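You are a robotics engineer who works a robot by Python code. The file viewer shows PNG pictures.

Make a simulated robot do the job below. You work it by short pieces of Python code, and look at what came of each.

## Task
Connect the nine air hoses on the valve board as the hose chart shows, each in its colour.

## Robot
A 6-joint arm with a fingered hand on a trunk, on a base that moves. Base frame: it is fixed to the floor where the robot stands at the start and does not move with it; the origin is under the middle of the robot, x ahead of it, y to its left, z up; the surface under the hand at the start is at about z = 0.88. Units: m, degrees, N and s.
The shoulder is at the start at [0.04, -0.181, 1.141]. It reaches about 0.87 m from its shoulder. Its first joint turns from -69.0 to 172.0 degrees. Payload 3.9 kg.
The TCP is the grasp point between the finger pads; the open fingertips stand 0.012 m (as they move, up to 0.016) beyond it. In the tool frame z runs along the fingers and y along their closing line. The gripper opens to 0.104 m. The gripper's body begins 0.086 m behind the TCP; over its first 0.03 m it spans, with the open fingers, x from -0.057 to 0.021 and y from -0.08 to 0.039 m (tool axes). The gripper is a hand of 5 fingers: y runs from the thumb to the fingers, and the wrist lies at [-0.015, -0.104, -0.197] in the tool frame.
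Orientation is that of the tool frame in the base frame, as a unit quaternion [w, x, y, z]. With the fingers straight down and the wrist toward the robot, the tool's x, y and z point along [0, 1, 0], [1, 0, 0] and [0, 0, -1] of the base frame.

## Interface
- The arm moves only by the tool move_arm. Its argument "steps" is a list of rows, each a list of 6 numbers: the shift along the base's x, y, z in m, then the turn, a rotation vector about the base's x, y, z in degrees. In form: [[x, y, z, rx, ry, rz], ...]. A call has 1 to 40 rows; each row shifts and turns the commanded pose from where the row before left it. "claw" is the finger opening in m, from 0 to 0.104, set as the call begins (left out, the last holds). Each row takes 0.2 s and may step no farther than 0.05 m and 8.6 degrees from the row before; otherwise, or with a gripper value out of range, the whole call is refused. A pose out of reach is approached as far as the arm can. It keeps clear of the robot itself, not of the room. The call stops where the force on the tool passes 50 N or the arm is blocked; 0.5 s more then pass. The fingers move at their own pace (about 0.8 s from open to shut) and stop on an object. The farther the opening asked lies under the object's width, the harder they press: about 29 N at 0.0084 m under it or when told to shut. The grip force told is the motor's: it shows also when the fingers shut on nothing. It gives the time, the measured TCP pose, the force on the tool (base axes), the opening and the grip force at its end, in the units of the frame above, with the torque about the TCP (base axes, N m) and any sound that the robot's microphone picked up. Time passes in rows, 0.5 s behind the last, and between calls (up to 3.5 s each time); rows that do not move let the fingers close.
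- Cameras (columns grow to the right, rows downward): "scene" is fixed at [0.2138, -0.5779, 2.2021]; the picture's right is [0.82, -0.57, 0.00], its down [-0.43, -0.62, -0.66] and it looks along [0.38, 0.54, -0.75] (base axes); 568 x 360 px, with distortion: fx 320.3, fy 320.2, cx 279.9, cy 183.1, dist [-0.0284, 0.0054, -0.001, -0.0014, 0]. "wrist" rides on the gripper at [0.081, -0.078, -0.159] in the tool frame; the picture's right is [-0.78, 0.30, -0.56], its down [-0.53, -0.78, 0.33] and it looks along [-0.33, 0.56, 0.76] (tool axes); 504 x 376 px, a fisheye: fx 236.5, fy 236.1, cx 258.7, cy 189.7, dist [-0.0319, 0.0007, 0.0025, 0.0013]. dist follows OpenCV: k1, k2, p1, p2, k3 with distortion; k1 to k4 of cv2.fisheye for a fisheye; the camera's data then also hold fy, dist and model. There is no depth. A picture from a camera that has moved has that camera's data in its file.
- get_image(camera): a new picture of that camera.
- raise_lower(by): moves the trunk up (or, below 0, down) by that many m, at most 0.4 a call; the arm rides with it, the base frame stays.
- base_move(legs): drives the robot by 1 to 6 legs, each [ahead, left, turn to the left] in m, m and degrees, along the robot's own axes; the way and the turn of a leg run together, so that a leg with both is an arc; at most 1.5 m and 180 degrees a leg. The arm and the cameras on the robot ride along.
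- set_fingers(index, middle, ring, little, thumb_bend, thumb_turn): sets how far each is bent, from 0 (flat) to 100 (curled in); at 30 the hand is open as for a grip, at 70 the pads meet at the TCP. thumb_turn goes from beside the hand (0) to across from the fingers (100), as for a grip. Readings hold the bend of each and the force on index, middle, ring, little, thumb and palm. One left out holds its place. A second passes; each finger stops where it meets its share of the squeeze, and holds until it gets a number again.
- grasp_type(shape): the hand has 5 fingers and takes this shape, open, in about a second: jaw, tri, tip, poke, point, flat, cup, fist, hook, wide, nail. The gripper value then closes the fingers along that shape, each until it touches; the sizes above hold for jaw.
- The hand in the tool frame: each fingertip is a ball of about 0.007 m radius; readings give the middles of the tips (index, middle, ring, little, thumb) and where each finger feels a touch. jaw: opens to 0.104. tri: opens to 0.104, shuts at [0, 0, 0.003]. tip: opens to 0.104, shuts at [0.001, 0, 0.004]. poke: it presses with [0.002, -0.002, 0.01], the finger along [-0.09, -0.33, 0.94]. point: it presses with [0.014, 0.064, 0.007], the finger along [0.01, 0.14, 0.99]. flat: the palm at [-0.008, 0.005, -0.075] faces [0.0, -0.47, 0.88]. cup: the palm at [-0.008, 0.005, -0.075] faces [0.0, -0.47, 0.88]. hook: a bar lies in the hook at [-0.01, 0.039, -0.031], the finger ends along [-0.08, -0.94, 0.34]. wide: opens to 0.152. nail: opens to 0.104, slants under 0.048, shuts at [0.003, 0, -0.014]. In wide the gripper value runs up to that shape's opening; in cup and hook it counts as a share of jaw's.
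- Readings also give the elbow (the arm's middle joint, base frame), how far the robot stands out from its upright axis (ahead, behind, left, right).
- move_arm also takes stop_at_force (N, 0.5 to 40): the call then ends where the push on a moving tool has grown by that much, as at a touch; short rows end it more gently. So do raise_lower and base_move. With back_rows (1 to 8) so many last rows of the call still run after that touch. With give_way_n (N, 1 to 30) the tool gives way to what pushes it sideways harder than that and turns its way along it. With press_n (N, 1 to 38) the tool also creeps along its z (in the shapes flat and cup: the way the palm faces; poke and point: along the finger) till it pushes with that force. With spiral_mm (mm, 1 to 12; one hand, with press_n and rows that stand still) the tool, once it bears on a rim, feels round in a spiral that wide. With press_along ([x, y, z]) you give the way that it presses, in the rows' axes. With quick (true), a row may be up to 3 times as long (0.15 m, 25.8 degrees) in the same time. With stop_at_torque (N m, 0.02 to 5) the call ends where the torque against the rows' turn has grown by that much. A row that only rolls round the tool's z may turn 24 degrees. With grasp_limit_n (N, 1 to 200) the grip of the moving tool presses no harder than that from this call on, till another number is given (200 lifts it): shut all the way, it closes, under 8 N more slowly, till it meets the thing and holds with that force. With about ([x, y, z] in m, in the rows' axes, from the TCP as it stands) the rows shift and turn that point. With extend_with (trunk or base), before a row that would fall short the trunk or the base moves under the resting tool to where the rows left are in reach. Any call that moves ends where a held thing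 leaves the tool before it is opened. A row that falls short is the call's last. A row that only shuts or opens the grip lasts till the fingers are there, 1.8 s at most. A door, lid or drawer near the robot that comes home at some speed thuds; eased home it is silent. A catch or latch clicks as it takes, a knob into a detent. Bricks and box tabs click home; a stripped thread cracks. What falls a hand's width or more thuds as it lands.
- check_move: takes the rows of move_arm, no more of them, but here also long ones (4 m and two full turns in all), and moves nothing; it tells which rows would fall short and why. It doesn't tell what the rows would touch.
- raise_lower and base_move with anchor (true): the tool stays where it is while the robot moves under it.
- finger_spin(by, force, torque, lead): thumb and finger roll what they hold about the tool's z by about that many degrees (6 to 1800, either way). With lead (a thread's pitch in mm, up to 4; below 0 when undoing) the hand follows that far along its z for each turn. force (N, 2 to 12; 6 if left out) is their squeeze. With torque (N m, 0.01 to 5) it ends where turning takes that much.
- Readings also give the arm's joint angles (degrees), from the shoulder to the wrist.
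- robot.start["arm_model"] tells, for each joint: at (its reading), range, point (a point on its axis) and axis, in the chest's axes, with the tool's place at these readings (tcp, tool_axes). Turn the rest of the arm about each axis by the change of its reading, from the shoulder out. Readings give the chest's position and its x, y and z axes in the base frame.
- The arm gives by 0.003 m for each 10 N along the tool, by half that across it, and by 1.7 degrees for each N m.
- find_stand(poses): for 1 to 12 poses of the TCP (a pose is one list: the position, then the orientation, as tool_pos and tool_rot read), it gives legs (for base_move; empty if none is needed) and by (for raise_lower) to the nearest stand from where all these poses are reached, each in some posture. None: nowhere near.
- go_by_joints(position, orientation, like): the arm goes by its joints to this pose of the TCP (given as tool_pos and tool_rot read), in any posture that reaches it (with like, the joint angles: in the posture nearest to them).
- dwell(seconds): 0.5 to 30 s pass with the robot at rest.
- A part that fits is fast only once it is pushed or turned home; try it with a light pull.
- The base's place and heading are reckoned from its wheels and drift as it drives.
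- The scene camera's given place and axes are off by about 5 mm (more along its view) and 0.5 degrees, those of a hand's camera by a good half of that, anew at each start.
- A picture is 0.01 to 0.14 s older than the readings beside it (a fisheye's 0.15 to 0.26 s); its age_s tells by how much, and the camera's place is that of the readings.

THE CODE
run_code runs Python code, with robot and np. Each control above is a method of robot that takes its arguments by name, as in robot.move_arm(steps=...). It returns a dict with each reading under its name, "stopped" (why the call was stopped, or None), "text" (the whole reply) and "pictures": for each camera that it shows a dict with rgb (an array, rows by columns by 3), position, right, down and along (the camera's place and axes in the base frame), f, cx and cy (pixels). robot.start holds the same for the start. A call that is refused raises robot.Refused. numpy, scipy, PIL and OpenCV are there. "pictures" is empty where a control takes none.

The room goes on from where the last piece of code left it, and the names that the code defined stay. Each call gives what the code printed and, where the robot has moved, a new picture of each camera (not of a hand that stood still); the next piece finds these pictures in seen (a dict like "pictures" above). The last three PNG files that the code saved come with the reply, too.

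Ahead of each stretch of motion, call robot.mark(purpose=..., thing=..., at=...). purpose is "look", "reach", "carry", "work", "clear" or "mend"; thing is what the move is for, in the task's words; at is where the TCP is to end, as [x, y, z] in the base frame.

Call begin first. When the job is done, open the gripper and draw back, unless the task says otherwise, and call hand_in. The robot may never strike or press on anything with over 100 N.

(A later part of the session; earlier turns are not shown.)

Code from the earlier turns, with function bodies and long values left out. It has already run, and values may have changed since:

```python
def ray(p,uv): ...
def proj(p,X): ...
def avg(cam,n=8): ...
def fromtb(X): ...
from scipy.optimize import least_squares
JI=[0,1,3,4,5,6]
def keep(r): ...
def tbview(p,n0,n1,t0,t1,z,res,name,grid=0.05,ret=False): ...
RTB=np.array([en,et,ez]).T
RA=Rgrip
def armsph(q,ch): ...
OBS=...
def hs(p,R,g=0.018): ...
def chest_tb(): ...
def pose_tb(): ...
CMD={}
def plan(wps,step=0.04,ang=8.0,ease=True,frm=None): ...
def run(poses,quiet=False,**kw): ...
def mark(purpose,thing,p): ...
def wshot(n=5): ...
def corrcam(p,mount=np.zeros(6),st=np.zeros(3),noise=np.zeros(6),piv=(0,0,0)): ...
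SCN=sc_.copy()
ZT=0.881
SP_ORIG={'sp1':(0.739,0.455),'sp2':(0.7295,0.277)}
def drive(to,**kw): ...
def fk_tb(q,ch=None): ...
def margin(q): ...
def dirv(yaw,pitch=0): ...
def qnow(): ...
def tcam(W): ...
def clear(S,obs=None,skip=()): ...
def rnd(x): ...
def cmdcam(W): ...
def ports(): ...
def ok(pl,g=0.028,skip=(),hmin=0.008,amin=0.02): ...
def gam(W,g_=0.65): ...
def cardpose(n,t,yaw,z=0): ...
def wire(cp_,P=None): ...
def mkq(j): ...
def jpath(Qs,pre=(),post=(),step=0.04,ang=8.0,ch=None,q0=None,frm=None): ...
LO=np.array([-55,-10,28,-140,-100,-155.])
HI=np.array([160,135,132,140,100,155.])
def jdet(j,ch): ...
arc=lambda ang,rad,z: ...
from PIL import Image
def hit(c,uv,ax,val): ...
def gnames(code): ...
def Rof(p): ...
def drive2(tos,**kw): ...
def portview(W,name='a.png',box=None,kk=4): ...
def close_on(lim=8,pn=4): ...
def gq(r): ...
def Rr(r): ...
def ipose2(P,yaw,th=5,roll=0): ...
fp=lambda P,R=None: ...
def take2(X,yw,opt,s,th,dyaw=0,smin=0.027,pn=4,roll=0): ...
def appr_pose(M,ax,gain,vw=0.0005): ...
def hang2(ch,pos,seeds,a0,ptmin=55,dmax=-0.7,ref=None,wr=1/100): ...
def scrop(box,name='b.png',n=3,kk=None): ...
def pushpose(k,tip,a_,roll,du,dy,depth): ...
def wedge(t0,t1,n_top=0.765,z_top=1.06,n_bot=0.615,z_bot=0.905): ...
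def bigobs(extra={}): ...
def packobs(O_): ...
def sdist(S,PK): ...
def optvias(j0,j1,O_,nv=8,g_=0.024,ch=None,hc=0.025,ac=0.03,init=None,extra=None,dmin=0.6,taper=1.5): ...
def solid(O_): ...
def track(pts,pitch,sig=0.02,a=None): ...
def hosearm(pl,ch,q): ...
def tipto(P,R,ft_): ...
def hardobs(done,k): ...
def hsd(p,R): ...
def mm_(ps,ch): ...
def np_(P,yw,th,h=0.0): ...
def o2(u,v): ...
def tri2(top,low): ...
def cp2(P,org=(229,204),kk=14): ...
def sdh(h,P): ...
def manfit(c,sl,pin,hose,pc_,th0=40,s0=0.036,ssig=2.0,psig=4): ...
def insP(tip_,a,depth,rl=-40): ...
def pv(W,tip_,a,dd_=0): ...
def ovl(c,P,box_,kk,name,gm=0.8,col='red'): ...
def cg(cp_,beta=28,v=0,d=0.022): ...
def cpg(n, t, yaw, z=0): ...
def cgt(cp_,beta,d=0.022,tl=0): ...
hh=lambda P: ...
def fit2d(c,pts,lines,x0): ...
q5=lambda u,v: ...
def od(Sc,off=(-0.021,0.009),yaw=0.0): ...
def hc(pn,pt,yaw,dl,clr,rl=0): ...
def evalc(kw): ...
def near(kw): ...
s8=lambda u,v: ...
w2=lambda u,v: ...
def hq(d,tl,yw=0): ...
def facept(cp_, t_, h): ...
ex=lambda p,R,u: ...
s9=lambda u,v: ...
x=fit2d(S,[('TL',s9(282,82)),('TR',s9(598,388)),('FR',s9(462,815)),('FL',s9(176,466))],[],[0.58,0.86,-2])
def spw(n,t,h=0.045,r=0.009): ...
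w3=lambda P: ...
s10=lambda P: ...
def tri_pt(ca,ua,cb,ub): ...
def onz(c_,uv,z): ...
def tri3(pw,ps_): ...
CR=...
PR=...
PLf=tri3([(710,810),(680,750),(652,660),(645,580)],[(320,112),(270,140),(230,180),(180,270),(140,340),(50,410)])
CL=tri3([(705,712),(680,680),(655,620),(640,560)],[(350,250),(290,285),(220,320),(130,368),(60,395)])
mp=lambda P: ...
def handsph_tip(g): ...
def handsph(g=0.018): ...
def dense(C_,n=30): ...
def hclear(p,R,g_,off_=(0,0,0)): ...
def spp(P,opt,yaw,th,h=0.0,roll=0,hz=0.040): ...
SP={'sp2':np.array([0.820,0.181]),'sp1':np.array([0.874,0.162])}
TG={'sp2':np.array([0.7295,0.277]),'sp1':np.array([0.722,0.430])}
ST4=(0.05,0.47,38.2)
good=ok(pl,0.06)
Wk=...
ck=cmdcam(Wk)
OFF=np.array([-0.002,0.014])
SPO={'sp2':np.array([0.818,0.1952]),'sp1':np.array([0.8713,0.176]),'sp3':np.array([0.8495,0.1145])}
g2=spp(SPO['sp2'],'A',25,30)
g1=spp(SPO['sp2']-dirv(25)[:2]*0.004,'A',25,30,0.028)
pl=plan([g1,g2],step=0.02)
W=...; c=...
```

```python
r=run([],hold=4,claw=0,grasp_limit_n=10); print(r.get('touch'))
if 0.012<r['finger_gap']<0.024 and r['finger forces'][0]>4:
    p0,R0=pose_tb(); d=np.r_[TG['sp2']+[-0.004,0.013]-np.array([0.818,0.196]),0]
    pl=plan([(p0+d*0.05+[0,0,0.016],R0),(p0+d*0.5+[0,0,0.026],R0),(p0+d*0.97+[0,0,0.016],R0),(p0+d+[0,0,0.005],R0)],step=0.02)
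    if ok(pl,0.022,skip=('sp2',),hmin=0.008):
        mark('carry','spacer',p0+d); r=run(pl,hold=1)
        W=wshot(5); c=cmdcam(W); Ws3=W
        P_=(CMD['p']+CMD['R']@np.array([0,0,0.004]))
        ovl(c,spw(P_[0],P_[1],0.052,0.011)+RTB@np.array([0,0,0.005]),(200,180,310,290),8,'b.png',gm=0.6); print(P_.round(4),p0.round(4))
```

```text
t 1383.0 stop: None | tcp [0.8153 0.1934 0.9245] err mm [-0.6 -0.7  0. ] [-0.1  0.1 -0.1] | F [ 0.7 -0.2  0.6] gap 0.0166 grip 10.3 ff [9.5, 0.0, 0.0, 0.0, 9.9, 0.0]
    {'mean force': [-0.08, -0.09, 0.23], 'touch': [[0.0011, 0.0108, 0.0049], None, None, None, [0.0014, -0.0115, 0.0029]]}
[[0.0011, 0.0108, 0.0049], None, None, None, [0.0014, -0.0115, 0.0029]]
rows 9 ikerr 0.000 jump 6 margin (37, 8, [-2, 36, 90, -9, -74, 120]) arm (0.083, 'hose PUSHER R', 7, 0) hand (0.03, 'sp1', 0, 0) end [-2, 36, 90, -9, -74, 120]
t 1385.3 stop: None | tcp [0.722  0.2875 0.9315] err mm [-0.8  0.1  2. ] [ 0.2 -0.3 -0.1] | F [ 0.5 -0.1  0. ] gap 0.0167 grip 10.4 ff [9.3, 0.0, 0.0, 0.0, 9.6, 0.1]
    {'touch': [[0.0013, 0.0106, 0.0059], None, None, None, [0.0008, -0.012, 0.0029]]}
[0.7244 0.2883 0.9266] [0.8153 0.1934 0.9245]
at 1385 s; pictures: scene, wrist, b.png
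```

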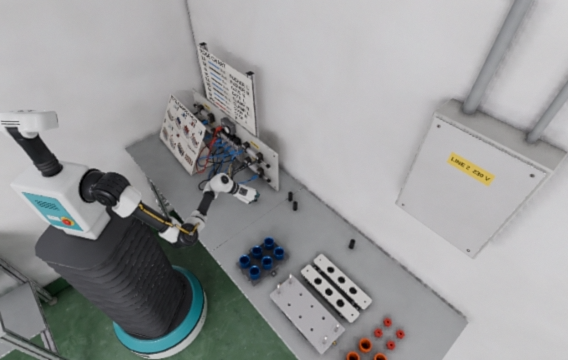

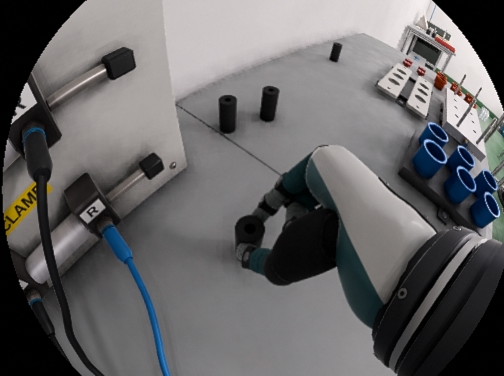

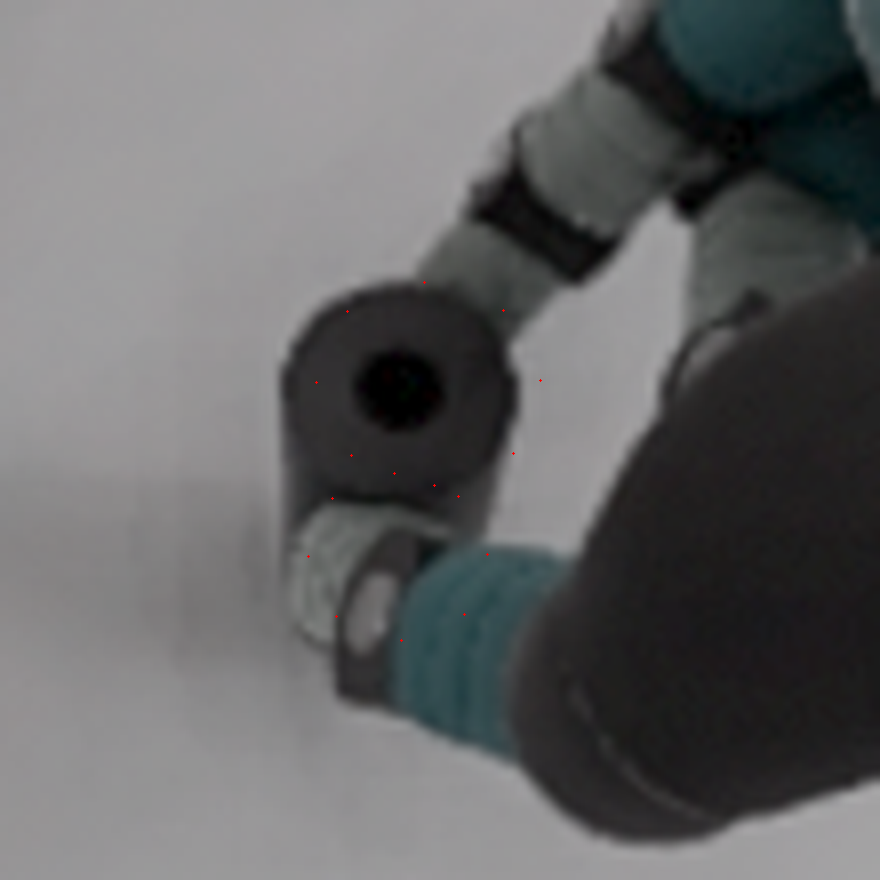

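```python
p1,R1=pose_tb()
r=run(plan([(np.r_[CMD['p'][:2],p0[2]-0.0012],CMD['R'])],step=0.003,ease=False),hold=2,stop_at_force=2.5); print(pose_tb()[0][2]-p0[2])
if pose_tb()[0][2]-p0[2]<0.0012 or r['stopped']:
    mark('clear','spacer',CMD['p']+[0,0,0.05]); r=run([],hold=1,claw=0.04)
    W=wshot(5); c=cmdcam(W); tbview(gam(c,0.7),0.68,0.80,0.23,0.35,ZT+0.052,0.00015,'b.png',grid=0.02)
```

```text
t 1387.0 stop: stopped in row 5: the force on the tool changed by as much as was asked; the commanded pose now lies on the ro | tcp [0.7219 0.2878 0.9254] err mm [-0.7  0.4  2.1] [ 0.1 -0.2 -0.1] | F [-0.1 -0.3  1. ] gap 0.0157 grip 9.8 ff [9.2, 0.0, 0.1, 0.0, 9.4, 0.0]
    {'mean force': [-0.18, -0.53, 2.14], 'touch': [[0.0008, 0.0122, 0.0055], None, None, None, [0.001, -0.0121, 0.0031]]}
0.0009000000000000119
t 1388.5 stop: None | tcp [0.7219 0.2875 0.9254] err mm [-0.  -0.3  0. ] [0. 0. 0.] | F [-0.2  0.2  0.2] gap 0.0406 grip 0.1 ff [0.0, 0.0, 0.0, 0.0, 0.1, 0.0]
    {'mean force': [0.04, -0.19, 0.23]}
at 1389 s; pictures: scene, wrist, b.png
```

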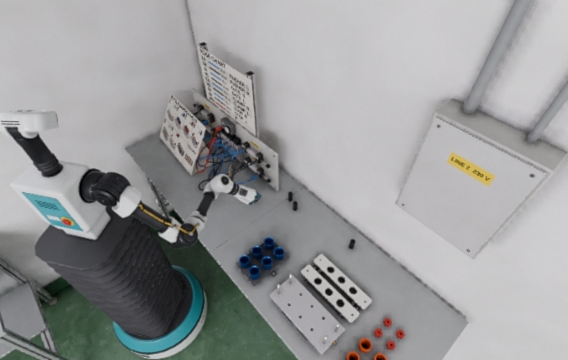

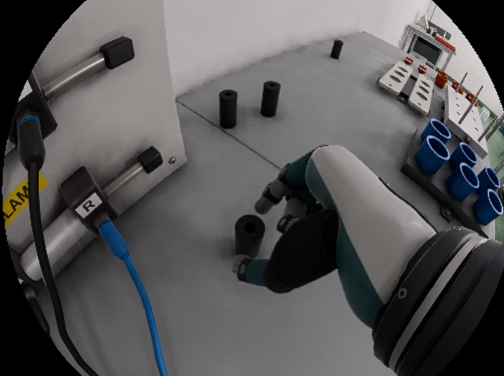

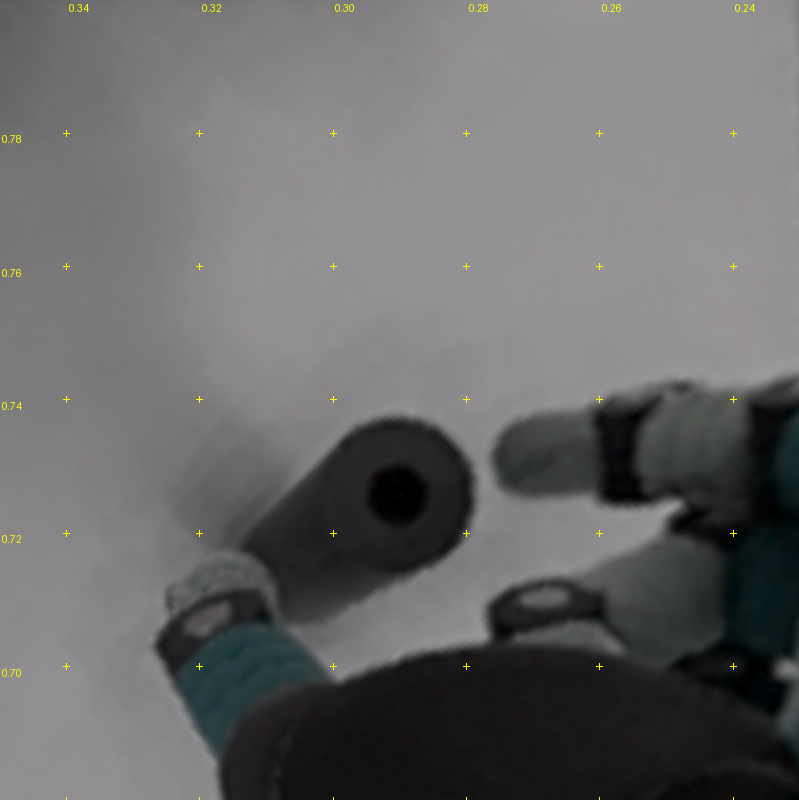

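```python
OBS['sp2']=(np.array([0.7257,0.290,0.907]),np.array([0.011,0.011,0.026]),np.eye(3))
SPO['sp1']=np.array([0.8714,0.1768])
p0,R0=CMD['p'].copy(),CMD['R'].copy(); Y1=43
g2=spp(SPO['sp1']+dirv(Y1)[:2]*0.001,'A',Y1,29); g1=spp(SPO['sp1']-dirv(Y1)[:2]*0.003,'A',Y1,29,0.035)
pl=plan([(p0+[-0.002,-0.001,0.03],R0),(np.array([0.78,0.245,0.985]),RA(33,30,0)),g1,g2],step=0.028)
print([rnd(clear(hs(p,R,0.04),skip=('table',)))[:2] for p,R in pl])
if ok(pl,0.04,skip=('sp1','sp2'),hmin=0.008):
    mark('reach','spacer',g2[0]); r=run(pl,hold=1)
    W=wshot(5); c=cmdcam(W); tbview(gam(c,0.7),0.81,0.93,0.10,0.22,ZT+0.052,0.00015,'b.png',grid=0.02)
    pm,Rm=pose_tb(); print('tips',[(pm+Rm@np.array(r['fingertips'][i])).round(4) for i in (0,4)])
    S=corrcam(avg('scene',8),SCN); ovl(S,np.vstack([spw(*SP_ORIG['sp1']),spw(*SP_ORIG['sp2'])]),(210,140,310,220),10,'a.png')
```

```text
[(0.006, 'sp2'), (0.023, 'sp2'), (0.033, 'sp2'), (0.043, 'sp2'), (0.053, 'board'), (0.046, 'board'), (0.037, 'sp1'), (0.029, 'sp1'), (0.019, 'sp1'), (0.003, 'sp1'), (0.003, 'sp1')]
rows 11 ikerr 0.000 jump 13 margin (29, 10, [33, 44, 31, 17, -33, 70]) arm (0.101, 'board', 7, 10) hand (0.013, 'sp3', 9, 10) end [33, 44, 31, 17, -33, 70]
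t 1392.2 stop: None | tcp [0.8713 0.1773 0.9232] err mm [ 0.6  1.1 -1.3] [-0.3 -0.3  0.2] | F [-1.   0.1 -0.6] gap 0.0406 grip 0.0 ff [0.1, 0.0, 0.1, 0.1, 0.0, 0.0]
tips [array([0.8912, 0.1582, 0.9206]), array([0.8528, 0.1983, 0.921 ])]
at 1392 s; pictures: scene, wrist, b.png, a.png
```

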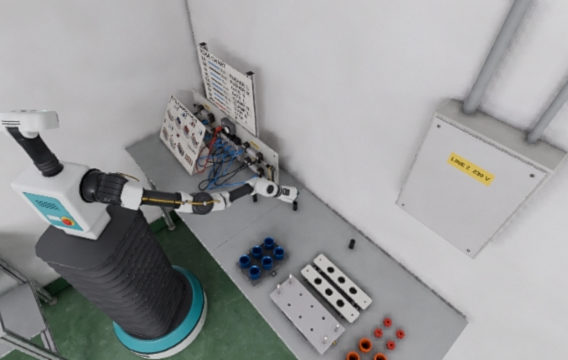

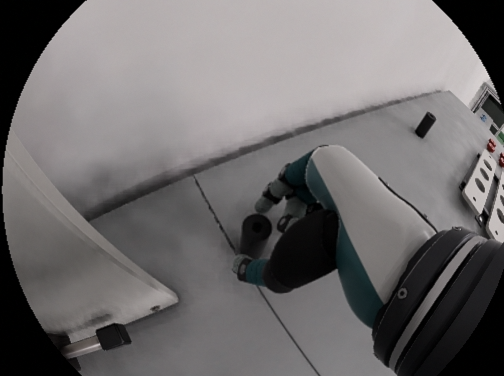

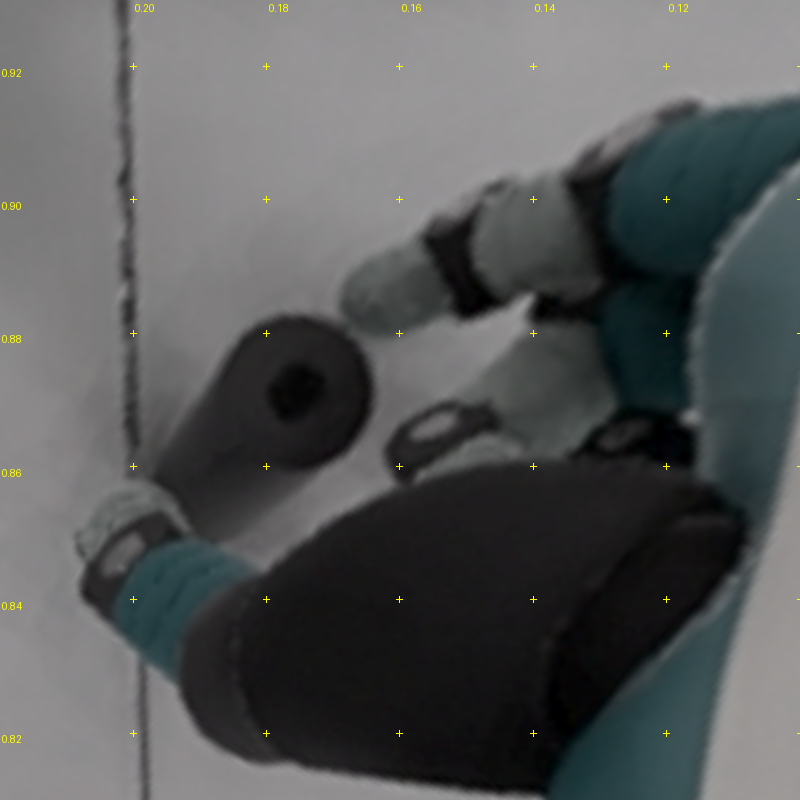

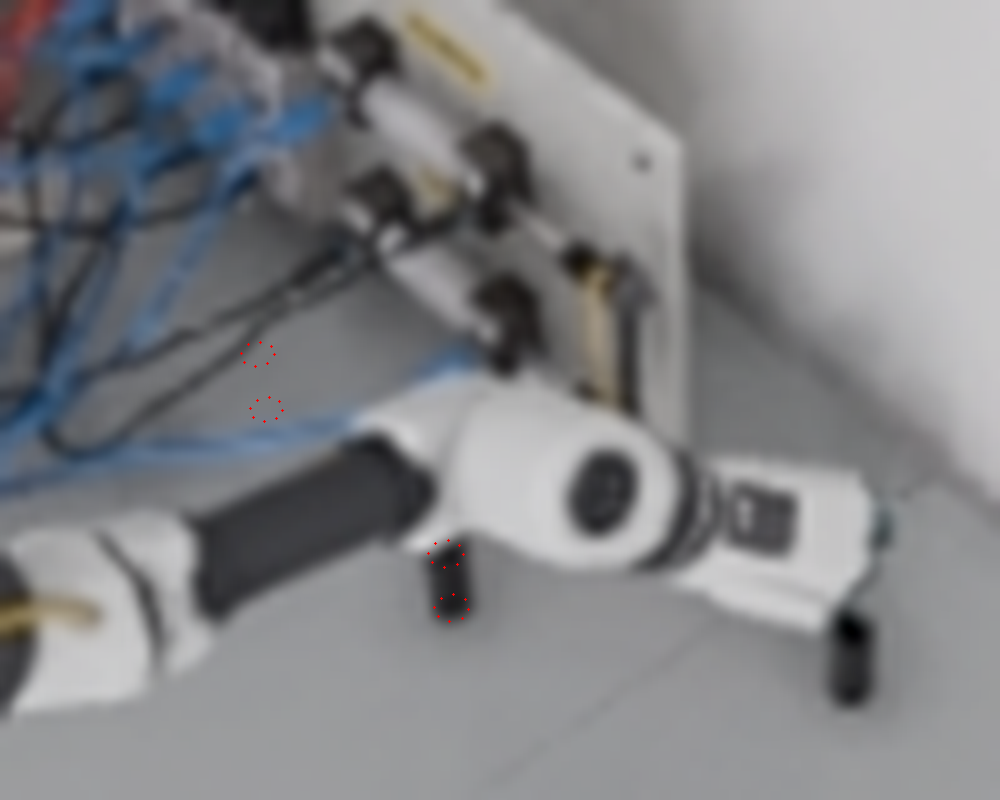

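```python
ck=cmdcam(Wk); c3=cmdcam(Ws3); So=od(S,(-0.005,0.012))
def curvefit(cam0,pts0,others):
    out=[]
    for u in pts0:
        A=cam0['position']@RTB; d=ray(cam0,u)[0]@RTB; L=np.linspace(0.1,0.45,350); P=A+L[:,None]*d; cost=np.zeros(len(L))
        for cb,T,w,lim in others:
            s=np.linspace(0,len(T)-1,200); T2=np.array([np.interp(s,np.arange(len(T)),T[:,i]) for i in range(2)]).T; uv=proj(cb,fromtb(P)); D=np.linalg.norm(uv[:,None]-T2[None],axis=2)
            cost+=np.minimum(D.min(1)/w,lim)**2
        cost+=(P[:,2]<ZT)*100; i=cost.argmin(); out.append(P[i]); print(P[i].round(3),round(cost[i],1),end='; ')
    print(); return np.array(out)
PR2=curvefit(ck,w3([(718,185),(700,260),(680,350),(666,440),(672,520),(685,620),(705,695),(745,750)]),[(So,s10([(470,212),(400,242),(330,278),(270,325),(200,390),(120,440),(80,455),(50,430)]),0.7,9),(c3,np.array([(41,176),(45,230),(52,260),(62,300),(70,335),(85,365),(100,376)],float),2,2)])
CR2=curvefit(ck,w3([(712,378),(745,420),(765,490),(778,570),(765,660),(760,760)]),[(So,s10([(470,365),(420,385),(350,415),(260,440),(130,452),(0,490)]),0.7,9),(c3,np.array([(128,260),(140,290),(152,320),(160,350),(163,376)],float),2,2)])
print((PR+[-0.005,0.012,0]).round(3).tolist()); print((CR+[-0.005,0.012,0]).round(3).tolist())
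```

```text
[0.773 0.38  1.05 ] 4.0; [0.764 0.398 1.024] 1.7; [0.751 0.421 0.997] 2.0; [0.734 0.443 0.973] 0.2; [0.717 0.457 0.95 ] 0.3; [0.694 0.473 0.918] 4.0; [0.669 0.486 0.901] 4.0; [0.641 0.491 0.898] 4.0; 
[0.772 0.379 0.944] 2.7; [0.742 0.387 0.941] 0.1; [0.712 0.405 0.93 ] 0.2; [0.681 0.43  0.924] 4.0; [0.66  0.459 0.909] 4.0; [0.634 0.488 0.892] 4.0; 
[[0.775, 0.381, 1.049], [0.757, 0.408, 1.02], [0.737, 0.44, 0.976], [0.713, 0.461, 0.939], [0.674, 0.483, 0.904], [0.622, 0.504, 0.915]]
[[0.792, 0.378, 0.939], [0.751, 0.383, 0.943], [0.722, 0.397, 0.936], [0.701, 0.416, 0.925], [0.669, 0.446, 0.916], [0.64, 0.478, 0.902]]
at 1392 s; pictures: none, as the robot has not moved
```

```python
HZ={'CR':dense(CR2),'PR':dense(PR2),'PL':dense(PLf+[-0.005,0.012,0]),'CL':dense(CL+[-0.005,0.012,0])}
Y2=56; D1=np.array([0.7095,0.4355]); D2=np.array([0.718,0.444])
def spc(p,R):
    P=p+R@np.array([0,0,0.004]); S_=np.array([[P[0],P[1],P[2]+z] for z in np.linspace(-0.04,0.012,8)])
    o={}
    for k_,C_ in HZ.items():
        dh=np.maximum(0,np.linalg.norm(C_[:,:2]-P[:2],axis=1)-0.011); dz=np.maximum(0,np.maximum(C_[:,2]-P[2]-0.012,P[2]-0.04-C_[:,2])); o[k_]=int(1e3*(np.hypot(dh,dz).min()-0.003))
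    return o
p0,R0=pose_tb(); hz0=(p0+R0@np.array([0,0,0.004]))[2]-ZT; print(hz0)
wp=[(p0+[-0.003,-0.001,0.03],R0),spp((0.83,0.195),'A',45,29,0.075),spp((0.735,0.30),'A',50,29,0.085),spp((0.70,0.39),'A',54,29,0.085),spp(D1-[0.004,0.005],'A',Y2,29,0.07)]
plS=plan(wp,step=0.03); print(ok(plS,0.022,skip=('sp1',)+tuple(k_ for k_ in OBS if k_.startswith('hose')),hmin=0.008))
print([(min(hclear(p,R,0.022).values()),min(spc(p,R).values())) for p,R in plS])
for P,h in ((D1,0.06),(D1,0.04),(D1,0.02),(D1+(D2-D1)*0.3,0.01),(D2,0.004),(D2,0)):
    ps=spp(P,'A',Y2,29,h); print(P.round(3),h,hclear(*ps,0.022),spc(*ps))
print('open',hclear(*spp(D2,'A',Y2,29),0.033),[hclear(*spp(D2-dirv(Y2)[:2]*b_,'A',Y2,29,h),0.033) for b_,h in ((0.005,0.01),(0.012,0.025),(0.02,0.045),(0.03,0.07))])
```

```text
0.03870259816339139
rows 14 ikerr 0.000 jump 12 margin (33, 13, [4, 29, 104, -2, -74, 89]) arm (0.104, 'board', 7, 0) hand (0.025, 'plug PUSHER R', 2, 12) end [4, 29, 104, -2, -74, 89]
True
[(146, 210), (158, 205), (163, 191), (150, 172), (136, 149), (121, 127), (105, 105), (92, 86), (80, 67), (68, 49), (54, 37), (39, 31), (22, 23), (14, 13)]
[0.71  0.436] 0.06 {'CR': 43, 'PR': 7, 'PL': 38, 'CL': 69} {'CR': 15, 'PR': 7, 'PL': 41, 'CL': 51}
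[0.71  0.436] 0.04 {'CR': 27, 'PR': 10, 'PL': 41, 'CL': 57} {'CR': 8, 'PR': 7, 'PL': 45, 'CL': 50}
[0.71  0.436] 0.02 {'CR': 15, 'PR': 11, 'PL': 45, 'CL': 50} {'CR': 8, 'PR': 7, 'PL': 50, 'CL': 50}
[0.712 0.438] 0.01 {'CR': 13, 'PR': 8, 'PL': 43, 'CL': 45} {'CR': 12, 'PR': 7, 'PL': 52, 'CL': 47}
[0.718 0.444] 0.004 {'CR': 12, 'PR': 2, 'PL': 38, 'CL': 37} {'CR': 20, 'PR': 6, 'PL': 51, 'CL': 39}
[0.718 0.444] 0 {'CR': 9, 'PR': 4, 'PL': 39, 'CL': 38} {'CR': 20, 'PR': 8, 'PL': 53, 'CL': 39}
open {'CR': 9, 'PR': 2, 'PL': 37, 'CL': 36} [{'CR': 14, 'PR': 4, 'PL': 39, 'CL': 41}, {'CR': 15, 'PR': 13, 'PL': 42, 'CL': 50}, {'CR': 24, 'PR': 16, 'PL': 46, 'CL': 66}, {'CR': 45, 'PR': 21, 'PL': 55, 'CL': 89}]
at 1392 s; pictures: scene, wrist
```

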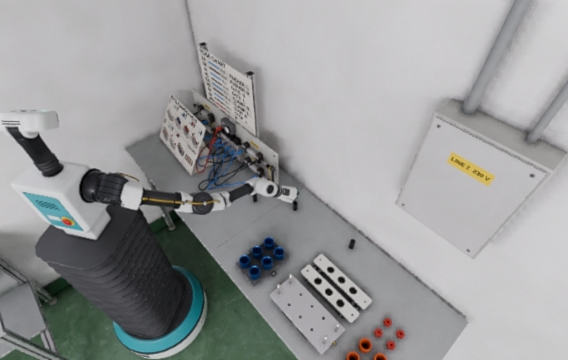

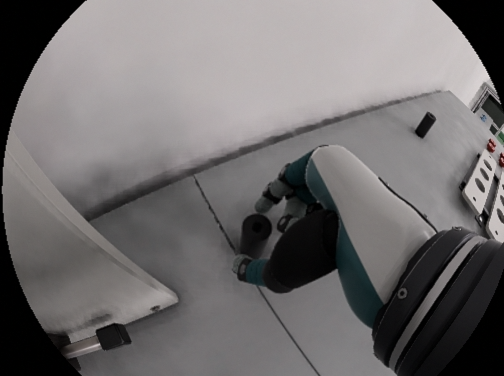

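```python
r=run([],hold=4,claw=0,grasp_limit_n=10); print(r.get('touch'))
if 0.012<r['finger_gap']<0.024 and r['finger forces'][0]>4:
    zpick=pose_tb()[0][2]; D2=np.array([0.716,0.441])
    mark('carry','spacer',spp(D2,'A',Y2,29)[0]); r=run(plS,hold=1); print(r.get('touch'))
    W=wshot(6); c=cmdcam(W); P_=(CMD['p']+CMD['R']@np.array([0,0,0.004])); print(P_.round(4))
    cyl=np.array([[P_[0]+0.011*np.cos(a),P_[1]+0.011*np.sin(a),P_[2]+z] for z in (0.013,-0.039) for a in np.linspace(0,2*np.pi,16,endpoint=False)])
    ovl(c,fromtb(np.vstack([cyl,HZ['CR'],HZ['PR']])),(100,130,340,370),4,'b.png',gm=0.6)
```

```text
t 1394.4 stop: None | tcp [0.8716 0.1775 0.9233] err mm [ 0.8  1.  -0.8] [-0.  -0.3  0. ] | F [-0.1  0.1  0.6] gap 0.0162 grip 9.7 ff [9.7, 0.0, 0.1, 0.0, 9.6, 0.0]
    {'mean force': [0.12, -0.05, 0.14], 'touch': [[0.0001, 0.0114, 0.0038], None, None, None, [-0.0001, -0.0122, 0.0029]]}
[[0.0001, 0.0114, 0.0038], None, None, None, [-0.0001, -0.0122, 0.0029]]
t 1398.2 stop: None | tcp [0.705  0.4292 0.993 ] err mm [ 0.5  0.3 -1.5] [0.1 0.1 0.1] | F [-0.1  0.7  0. ] gap 0.0161 grip 10.7 ff [9.1, 0.0, 0.1, 0.0, 9.2, 0.1]
    {'touch': [[-0.0002, 0.0116, 0.0037], None, None, None, [0.0006, -0.012, 0.0032]]}
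[[-0.0002, 0.0116, 0.0037], None, None, None, [0.0006, -0.012, 0.0032]]
[0.7057 0.4306 0.9906]
at 1398 s; pictures: scene, wrist, b.png
```

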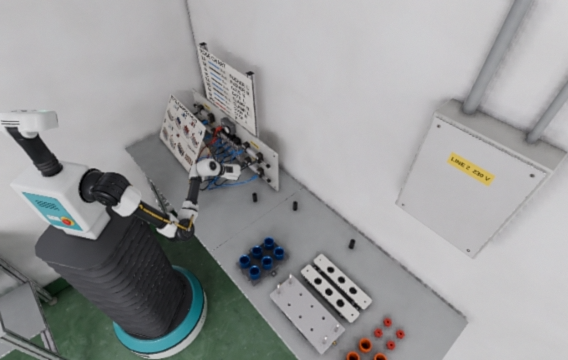

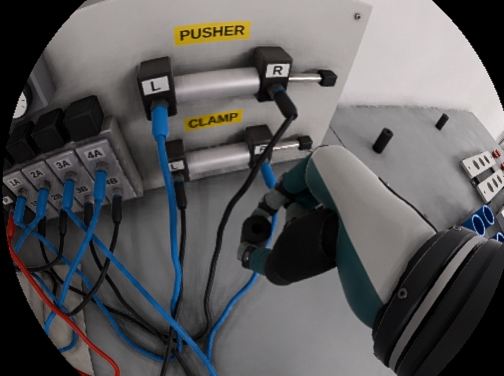

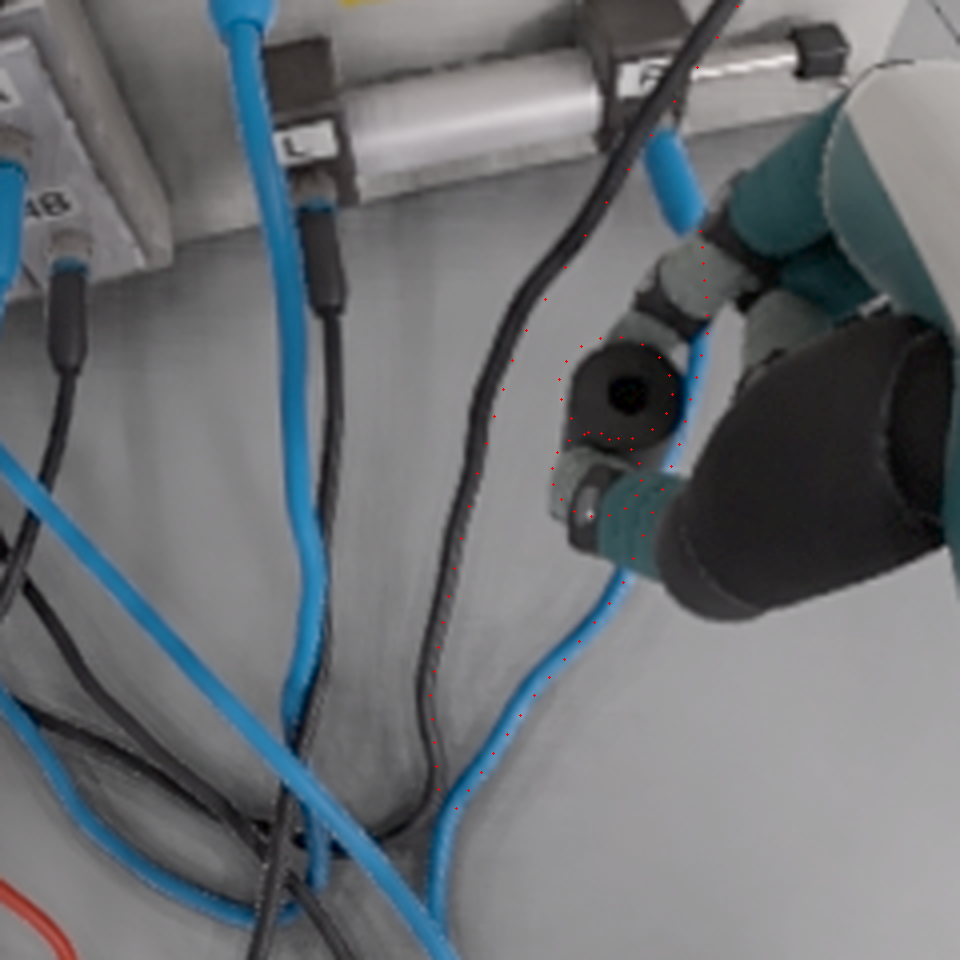

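```python
D1=np.array([0.7115,0.4385]); D2=np.array([0.7185,0.4445])
pl=plan([spp(D1,'A',Y2,29,0.045),spp(D1,'A',Y2,29,0.022),spp(D2,'A',Y2,29,0.005)],step=0.014)
if ok(pl,0.022,skip=('sp1',)+tuple(k_ for k_ in OBS if k_.startswith('hose')),hmin=0.008):
    r=run(pl,hold=1); print(r.get('touch'))
    if not r['stopped'] and max(r['finger forces'][1:4])<0.5:
        r=run(plan([(np.r_[CMD['p'][:2],zpick-0.0015],CMD['R'])],step=0.003,ease=False),hold=2,stop_at_force=2.5); print(pose_tb()[0][2]-zpick,r.get('touch'))
    W=wshot(6); c=cmdcam(W); P_=(CMD['p']+CMD['R']@np.array([0,0,0.004])); print(P_.round(4))
    ovl(c,spw(P_[0]-0.001,P_[1]-0.0015,0.052,0.011),(170,150,330,310),6,'b.png',gm=0.6)
```

```text
rows 6 ikerr 0.000 jump 3 margin (28, 5, [7, 23, 90, -8, -62, 88]) arm (0.134, 'plug PUSHER R', 6, 5) hand (0.026, 'plug PUSHER R', 2, 0) end [7, 23, 90, -8, -62, 88]
t 1399.8 stop: None | tcp [0.7175 0.4429 0.929 ] err mm [ 0.1  0.  -0.5] [-0.1  0.1  0.2] | F [ 0.1 -0.  -0.3] gap 0.0161 grip 9.6 ff [9.1, 0.1, 0.1, 0.1, 9.2, 0.1]
    {'touch': [[-0.0003, 0.0115, 0.0039], None, None, None, [0.0001, -0.0121, 0.0023]]}
[[-0.0003, 0.0115, 0.0039], None, None, None, [0.0001, -0.0121, 0.0023]]
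t 1401.1 stop: None | tcp [0.7183 0.4424 0.923 ] err mm [ 0.8 -0.6  1.2] [-0.1 -0.2  0.1] | F [0.9 1.4 0.6] gap 0.0159 grip 9.6 ff [9.4, 0.0, 0.1, 0.0, 9.5, 0.0]
    {'mean force': [0.07, 0.1, 0.87], 'touch': [[0.0001, 0.0119, 0.004], None, None, None, [-0.0002, -0.0116, 0.0022]]}
-0.00029999999999996696 [[0.0001, 0.0119, 0.004], None, None, None, [-0.0002, -0.0116, 0.0022]]
[0.7188 0.4443 0.9187]
at 1401 s; pictures: scene, wrist, b.png
```

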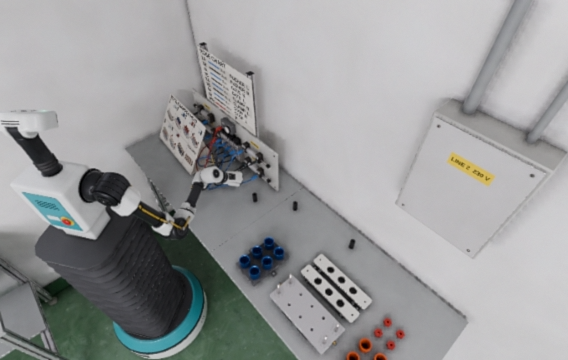

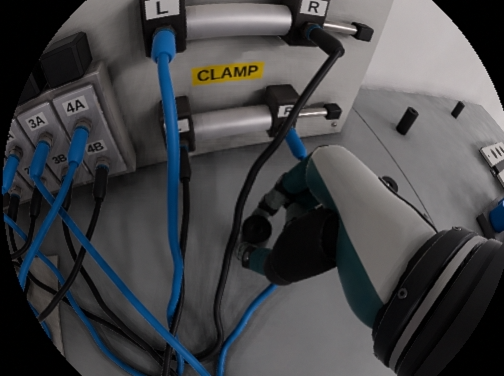

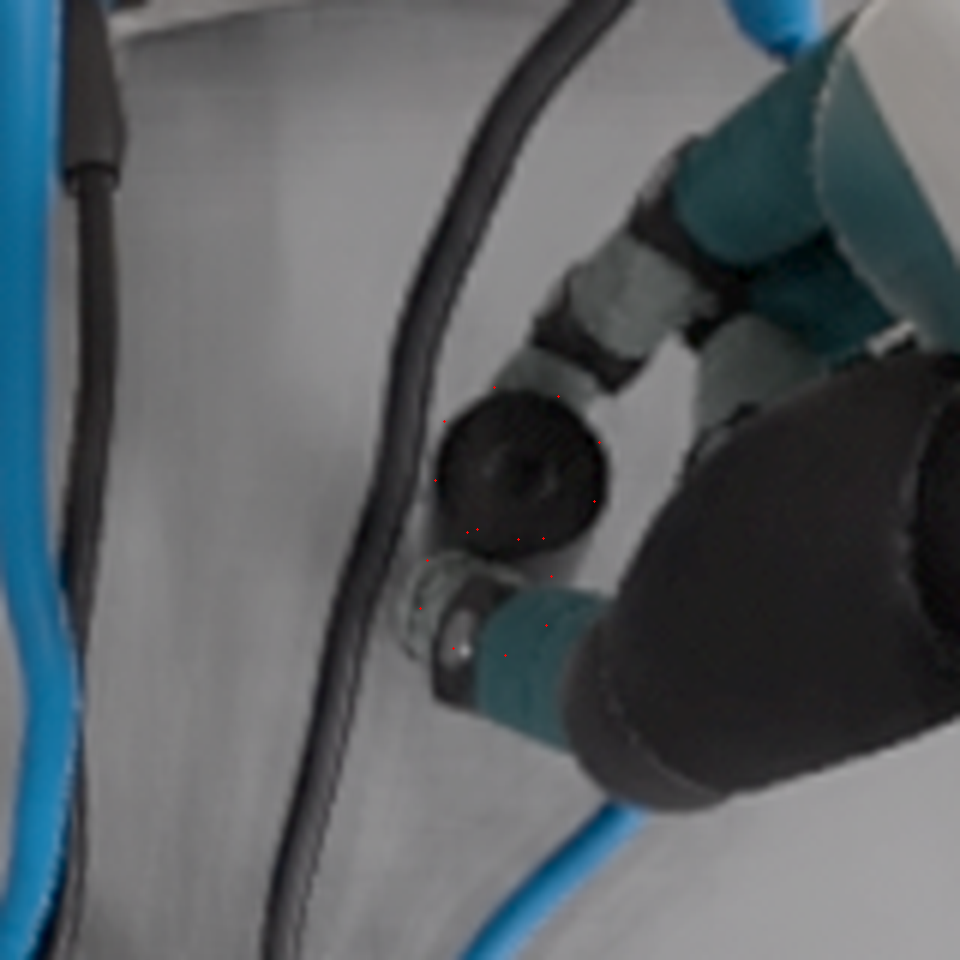

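```python
mark('clear','spacer',spp(D2-dirv(Y2)[:2]*0.04,'A',Y2,29,0.11)[0])
r=run([],hold=1,claw=0.034)
if max(r['finger forces'])<0.5:
    pl=plan([spp(D2-dirv(Y2)[:2]*b_,'A',Y2,29,h) for b_,h in ((0.005,0.01),(0.012,0.025),(0.02,0.045),(0.04,0.11))],step=0.02)
    if ok(pl,0.034,skip=('sp1',)+tuple(k_ for k_ in OBS if k_.startswith('hose')),hmin=0.008): r=run(pl,hold=1)
W=wshot(6); c=cmdcam(W); Image.fromarray(gam(c,0.65)['rgb'].astype(np.uint8)).resize((1512,1128),Image.LANCZOS).save('a.png')
S=corrcam(avg('scene',10),SCN); ovl(S,np.vstack([spw(*SP_ORIG['sp1']),spw(*SP_ORIG['sp2'])]),(180,100,310,220),8,'b.png')
```

```text
t 1402.6 stop: None | tcp [0.7176 0.4414 0.9219] err mm [-0.1 -1.3 -0.3] [-0.   0.   0.1] | F [ 0.5 -0.4  0. ] gap 0.0322 grip 0.1 ff [0.0, 0.0, 0.1, 0.0, 0.1, 0.0]
    {'mean force': [-0.13, -0.05, 0.45]}
rows 7 ikerr 0.000 jump 4 margin (28, 0, [6, 23, 92, -8, -63, 88]) arm (0.137, 'plug PUSHER R', 6, 0) hand (0.022, 'plug PUSHER R', 2, 3) end [1, 38, 112, 5, -79, 93]
t 1404.6 stop: None | tcp [0.6936 0.4092 1.0332] err mm [-1.5 -0.6 -1.3] [-0.1 -0.   0.1] | F [-0.6  0.3  0.2] gap 0.0324 grip 0.0 ff [0.0, 0.1, 0.0, 0.0, 0.0, 0.0]
at 1405 s; pictures: scene, wrist, a.png, b.png
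```

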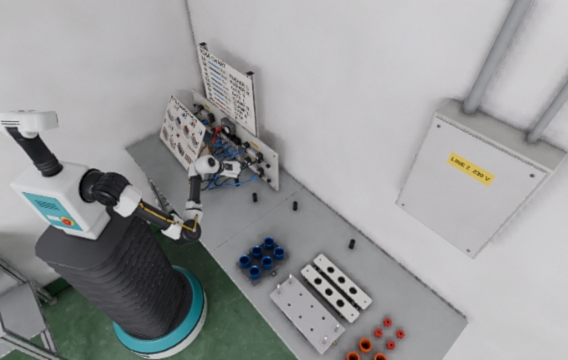

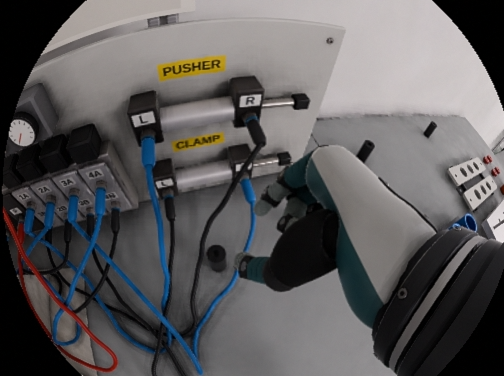

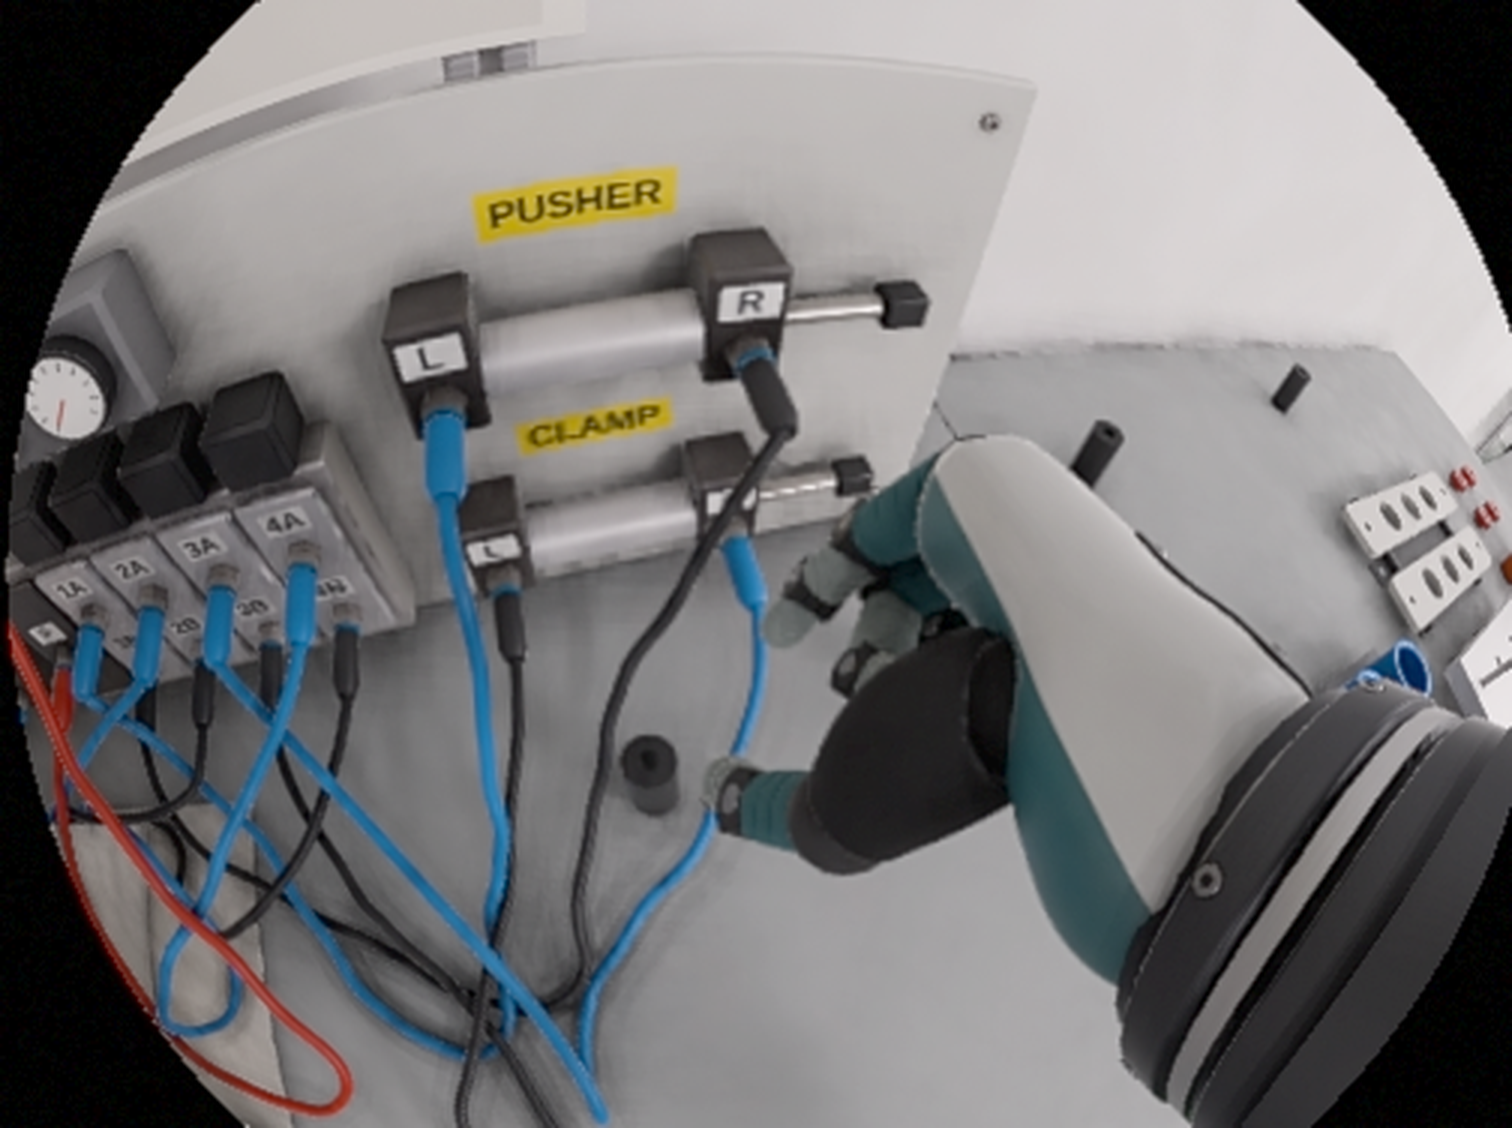

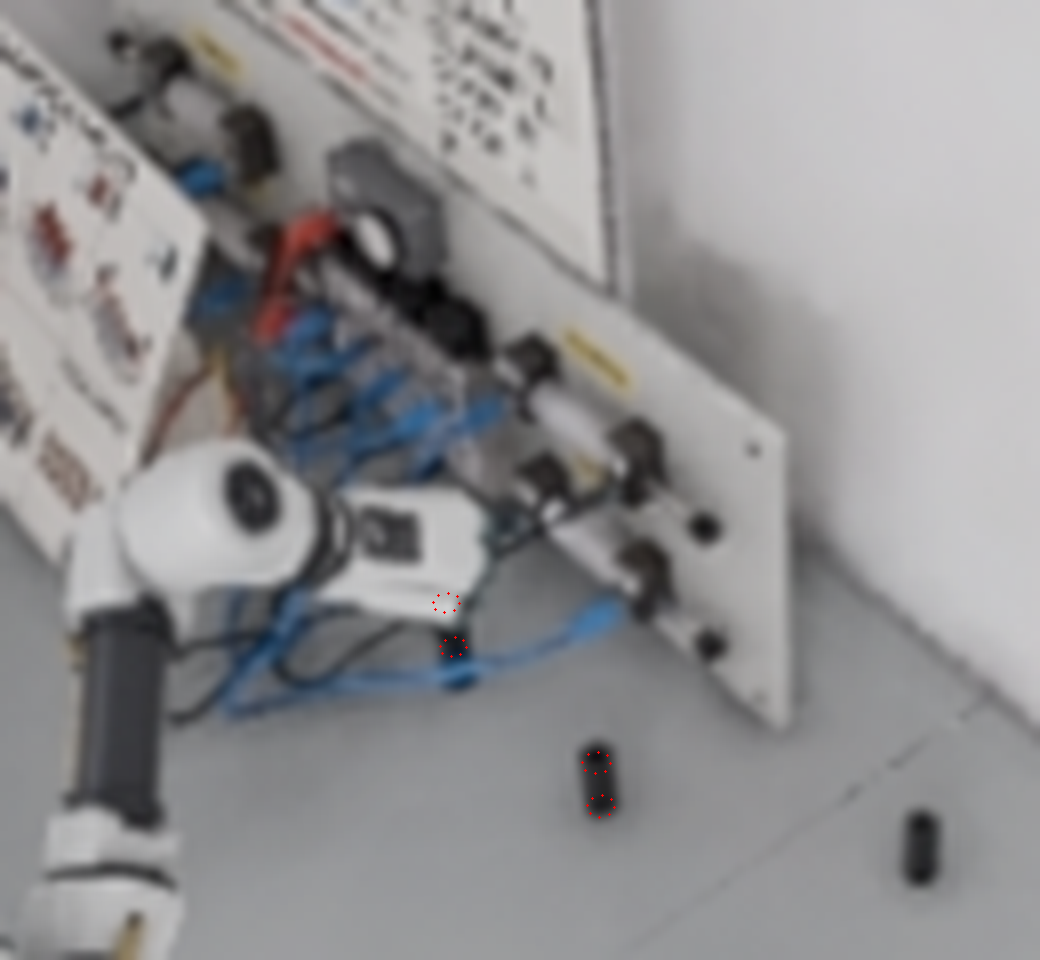

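```python
a=onz(S,cp2([(459,677)],(180,100),8)[0],ZT); print('sp1 scene',a.round(3),'offset',np.linalg.norm(a[:2]-SP_ORIG['sp1']).round(3))
a=onz(c,w3([(649,760)])[0],ZT+0.052); print('sp1 wrist',a.round(4),'offset',np.linalg.norm(a[:2]-[-0.005,0.012]-SP_ORIG['sp1']).round(3))
ch=chest_tb(); j0=qnow()[JI]; Pp=ports(); TT=np.array([Pp[k_]+[0.008,0,0] for k_ in ('STOP L','STOP R','GATE L','GATE R','P')]); O_=solid(bigobs()); PK=packobs(O_); H0=handsph(0.06)
def camof(j):
    p,R=fk_tb(mkq(j),ch)[:2]; w=dict(W); w['cmd']=(p,R); return p,R,cmdcam(w)
def fz(j):
    p,R,cc=camof(j); C0=cc['position']@RTB; uv=proj(cc,fromtb(TT))
    # sight line past the card's top edge (n 0.715, z 1.147)
    lam=(C0[2]-1.147)/np.maximum(C0[2]-TT[:,2],1e-3); nn=C0[0]+(TT[:,0]-0.02-C0[0])*lam
    vis=np.maximum(0,np.minimum(uv[:,0]-215,uv[:,1]-120))/8; rad=np.maximum(0,np.hypot(uv[:,0]-259,uv[:,1]-190)-200)/8; top=np.maximum(0,np.abs(uv[:,1]-188)-165)/8
    S_=np.c_[p+H0[:,:3]@R.T,H0[:,3]]
    return np.r_[vis,rad,top,np.maximum(0,0.735-nn)/0.004,max(0,np.linalg.norm(C0-TT[0])-0.5)/0.02,max(0,1.22-C0[2])/0.01,np.maximum(0,0.06-sdist(S_,PK))/0.005,np.maximum(0,0.06-sdist(armsph(mkq(j),ch),PK))/0.005,np.maximum(0,j-HI)/2,np.maximum(0,LO-j)/2,max(0,15-margin(mkq(j)))/2,(j-j0)/30]
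res=[]
for js in (j0,[50,40,70,0,-90,0],[60,30,70,20,-90,60],[60,30,70,20,-90,140],[50,40,80,30,-80,-60]):
    s_=least_squares(fz,np.array(js,float),max_nfev=60); p,R,cc=camof(s_.x); res.append((s_.cost,s_.x)); print(round(s_.cost,1),s_.x.round(),p.round(3),(cc['position']@RTB).round(3),proj(cc,fromtb(TT)).round().astype(int).tolist(),round(jdet(s_.x,ch),2))
```

```text
sp1 scene [0.726 0.43  0.881] offset 0.028
sp1 wrist [0.7176 0.4423 0.933 ] offset 0.03
2.2 [ 30.  27.  95.  46. -97.  88.] [0.659 0.59  1.074] [0.713 0.533 1.249] [[108, 139], [144, 128], [64, 138], [95, 123], [171, 116]] -2.73
2.2 [ 30.  27.  95.  46. -97.  88.] [0.659 0.59  1.074] [0.713 0.533 1.249] [[108, 139], [144, 128], [64, 138], [95, 123], [171, 116]] -2.73
2.2 [ 30.  27.  95.  46. -97.  88.] [0.659 0.59  1.074] [0.713 0.533 1.249] [[108, 139], [144, 128], [64, 138], [95, 123], [171, 116]] -2.73
2.2 [ 33.  24.  93.  35. -97.  77.] [0.686 0.584 1.084] [0.708 0.548 1.272] [[103, 154], [141, 150], [63, 143], [99, 135], [171, 144]] -2.86
4.2 [ 51.  -1.  75. -29. -84.  83.] [0.765 0.663 1.203] [0.686 0.681 1.377] [[134, 312], [180, 300], [102, 303], [155, 289], [215, 286]] -4.08
at 1405 s; pictures: none, as the robot has not moved
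```

```python
O2=solid(bigobs({'wedge':wedge(0.36,0.68,n_top=0.765,z_top=1.11,n_bot=0.555,z_bot=0.93)})); PK=packobs(O2)
def fz2(j):
    p,R,cc=camof(j); S_=np.c_[p+H0[:,:3]@R.T,H0[:,3]]; return np.r_[fz(j),np.maximum(0,0.125-sdist(S_,PK))/0.005]
res=[]
for js in ([30,27,95,46,-97,88],[33,24,93,35,-97,77],[51,-1,75,-29,-84,83],[60,30,70,20,-90,140],[50,40,80,60,-80,60]):
    s_=least_squares(fz2,np.array(js,float),max_nfev=60); p,R,cc=camof(s_.x); res.append((s_.cost,s_.x)); print(round(s_.cost,1),s_.x.round(),p.round(3),(cc['position']@RTB).round(3),proj(cc,fromtb(TT)).round().astype(int).tolist(),round(jdet(s_.x,ch),2))
j1=min(res,key=lambda z:z[0])[1]
pl=jpath([list(j1)]); good=ok(pl,0.06,skip=('sp1',),hmin=0.02); print([(p.round(2).tolist(),rnd(clear(hs(p,R,0.06),O2))[:2],min(hclear(p,R,0.06).values())) for p,R in pl[::2]])
```

```text
14.0 [  33.   40.  108.   92. -100.  150.] [0.572 0.616 1.216] [0.702 0.499 1.294] [[106, 77], [127, 46], [75, 108], [89, 75], [141, 23]] -2.12
14.0 [  33.   40.  108.   92. -100.  150.] [0.572 0.616 1.216] [0.702 0.499 1.294] [[106, 77], [127, 46], [75, 108], [89, 75], [141, 23]] -2.12
16.1 [  67.  -11.   60.  -44. -103.   86.] [0.709 0.693 1.277] [0.666 0.752 1.455] [[120, 296], [160, 277], [98, 290], [146, 267], [190, 259]] -4.26
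43.4 [  37.   31.  113.   34. -101.  113.] [0.691 0.572 1.249] [0.67  0.486 1.42 ] [[186, 233], [215, 219], [156, 235], [185, 219], [234, 206]] -1.74
41.4 [  42.   40.  103.   58. -102.   68.] [0.673 0.547 1.236] [0.667 0.501 1.423] [[169, 148], [200, 158], [147, 128], [179, 137], [224, 162]] -2.01
rows 13 ikerr 0.000 jump 8 margin (15, 12, [33, 40, 108, 92, -100, 150]) arm (0.157, 'chart', 6, 11) hand (0.003, 'hose PUSHER R', 1, 0) end [33, 40, 108, 92, -100, 150]
NOT OK ['every row is in reach']
[([0.69, 0.42, 1.04], (-0.044, 'wedge'), 26), ([0.69, 0.46, 1.04], (-0.04, 'wedge'), 34), ([0.68, 0.49, 1.06], (-0.024, 'wedge'), 20), ([0.66, 0.53, 1.09], (0.002, 'wedge'), 46), ([0.64, 0.57, 1.13], (0.043, 'wedge'), 89), ([0.6, 0.6, 1.17], (0.085, 'cardface'), 154), ([0.57, 0.62, 1.22], (0.12, 'cardface'), 199)]
at 1405 s; pictures: scene, wrist
```

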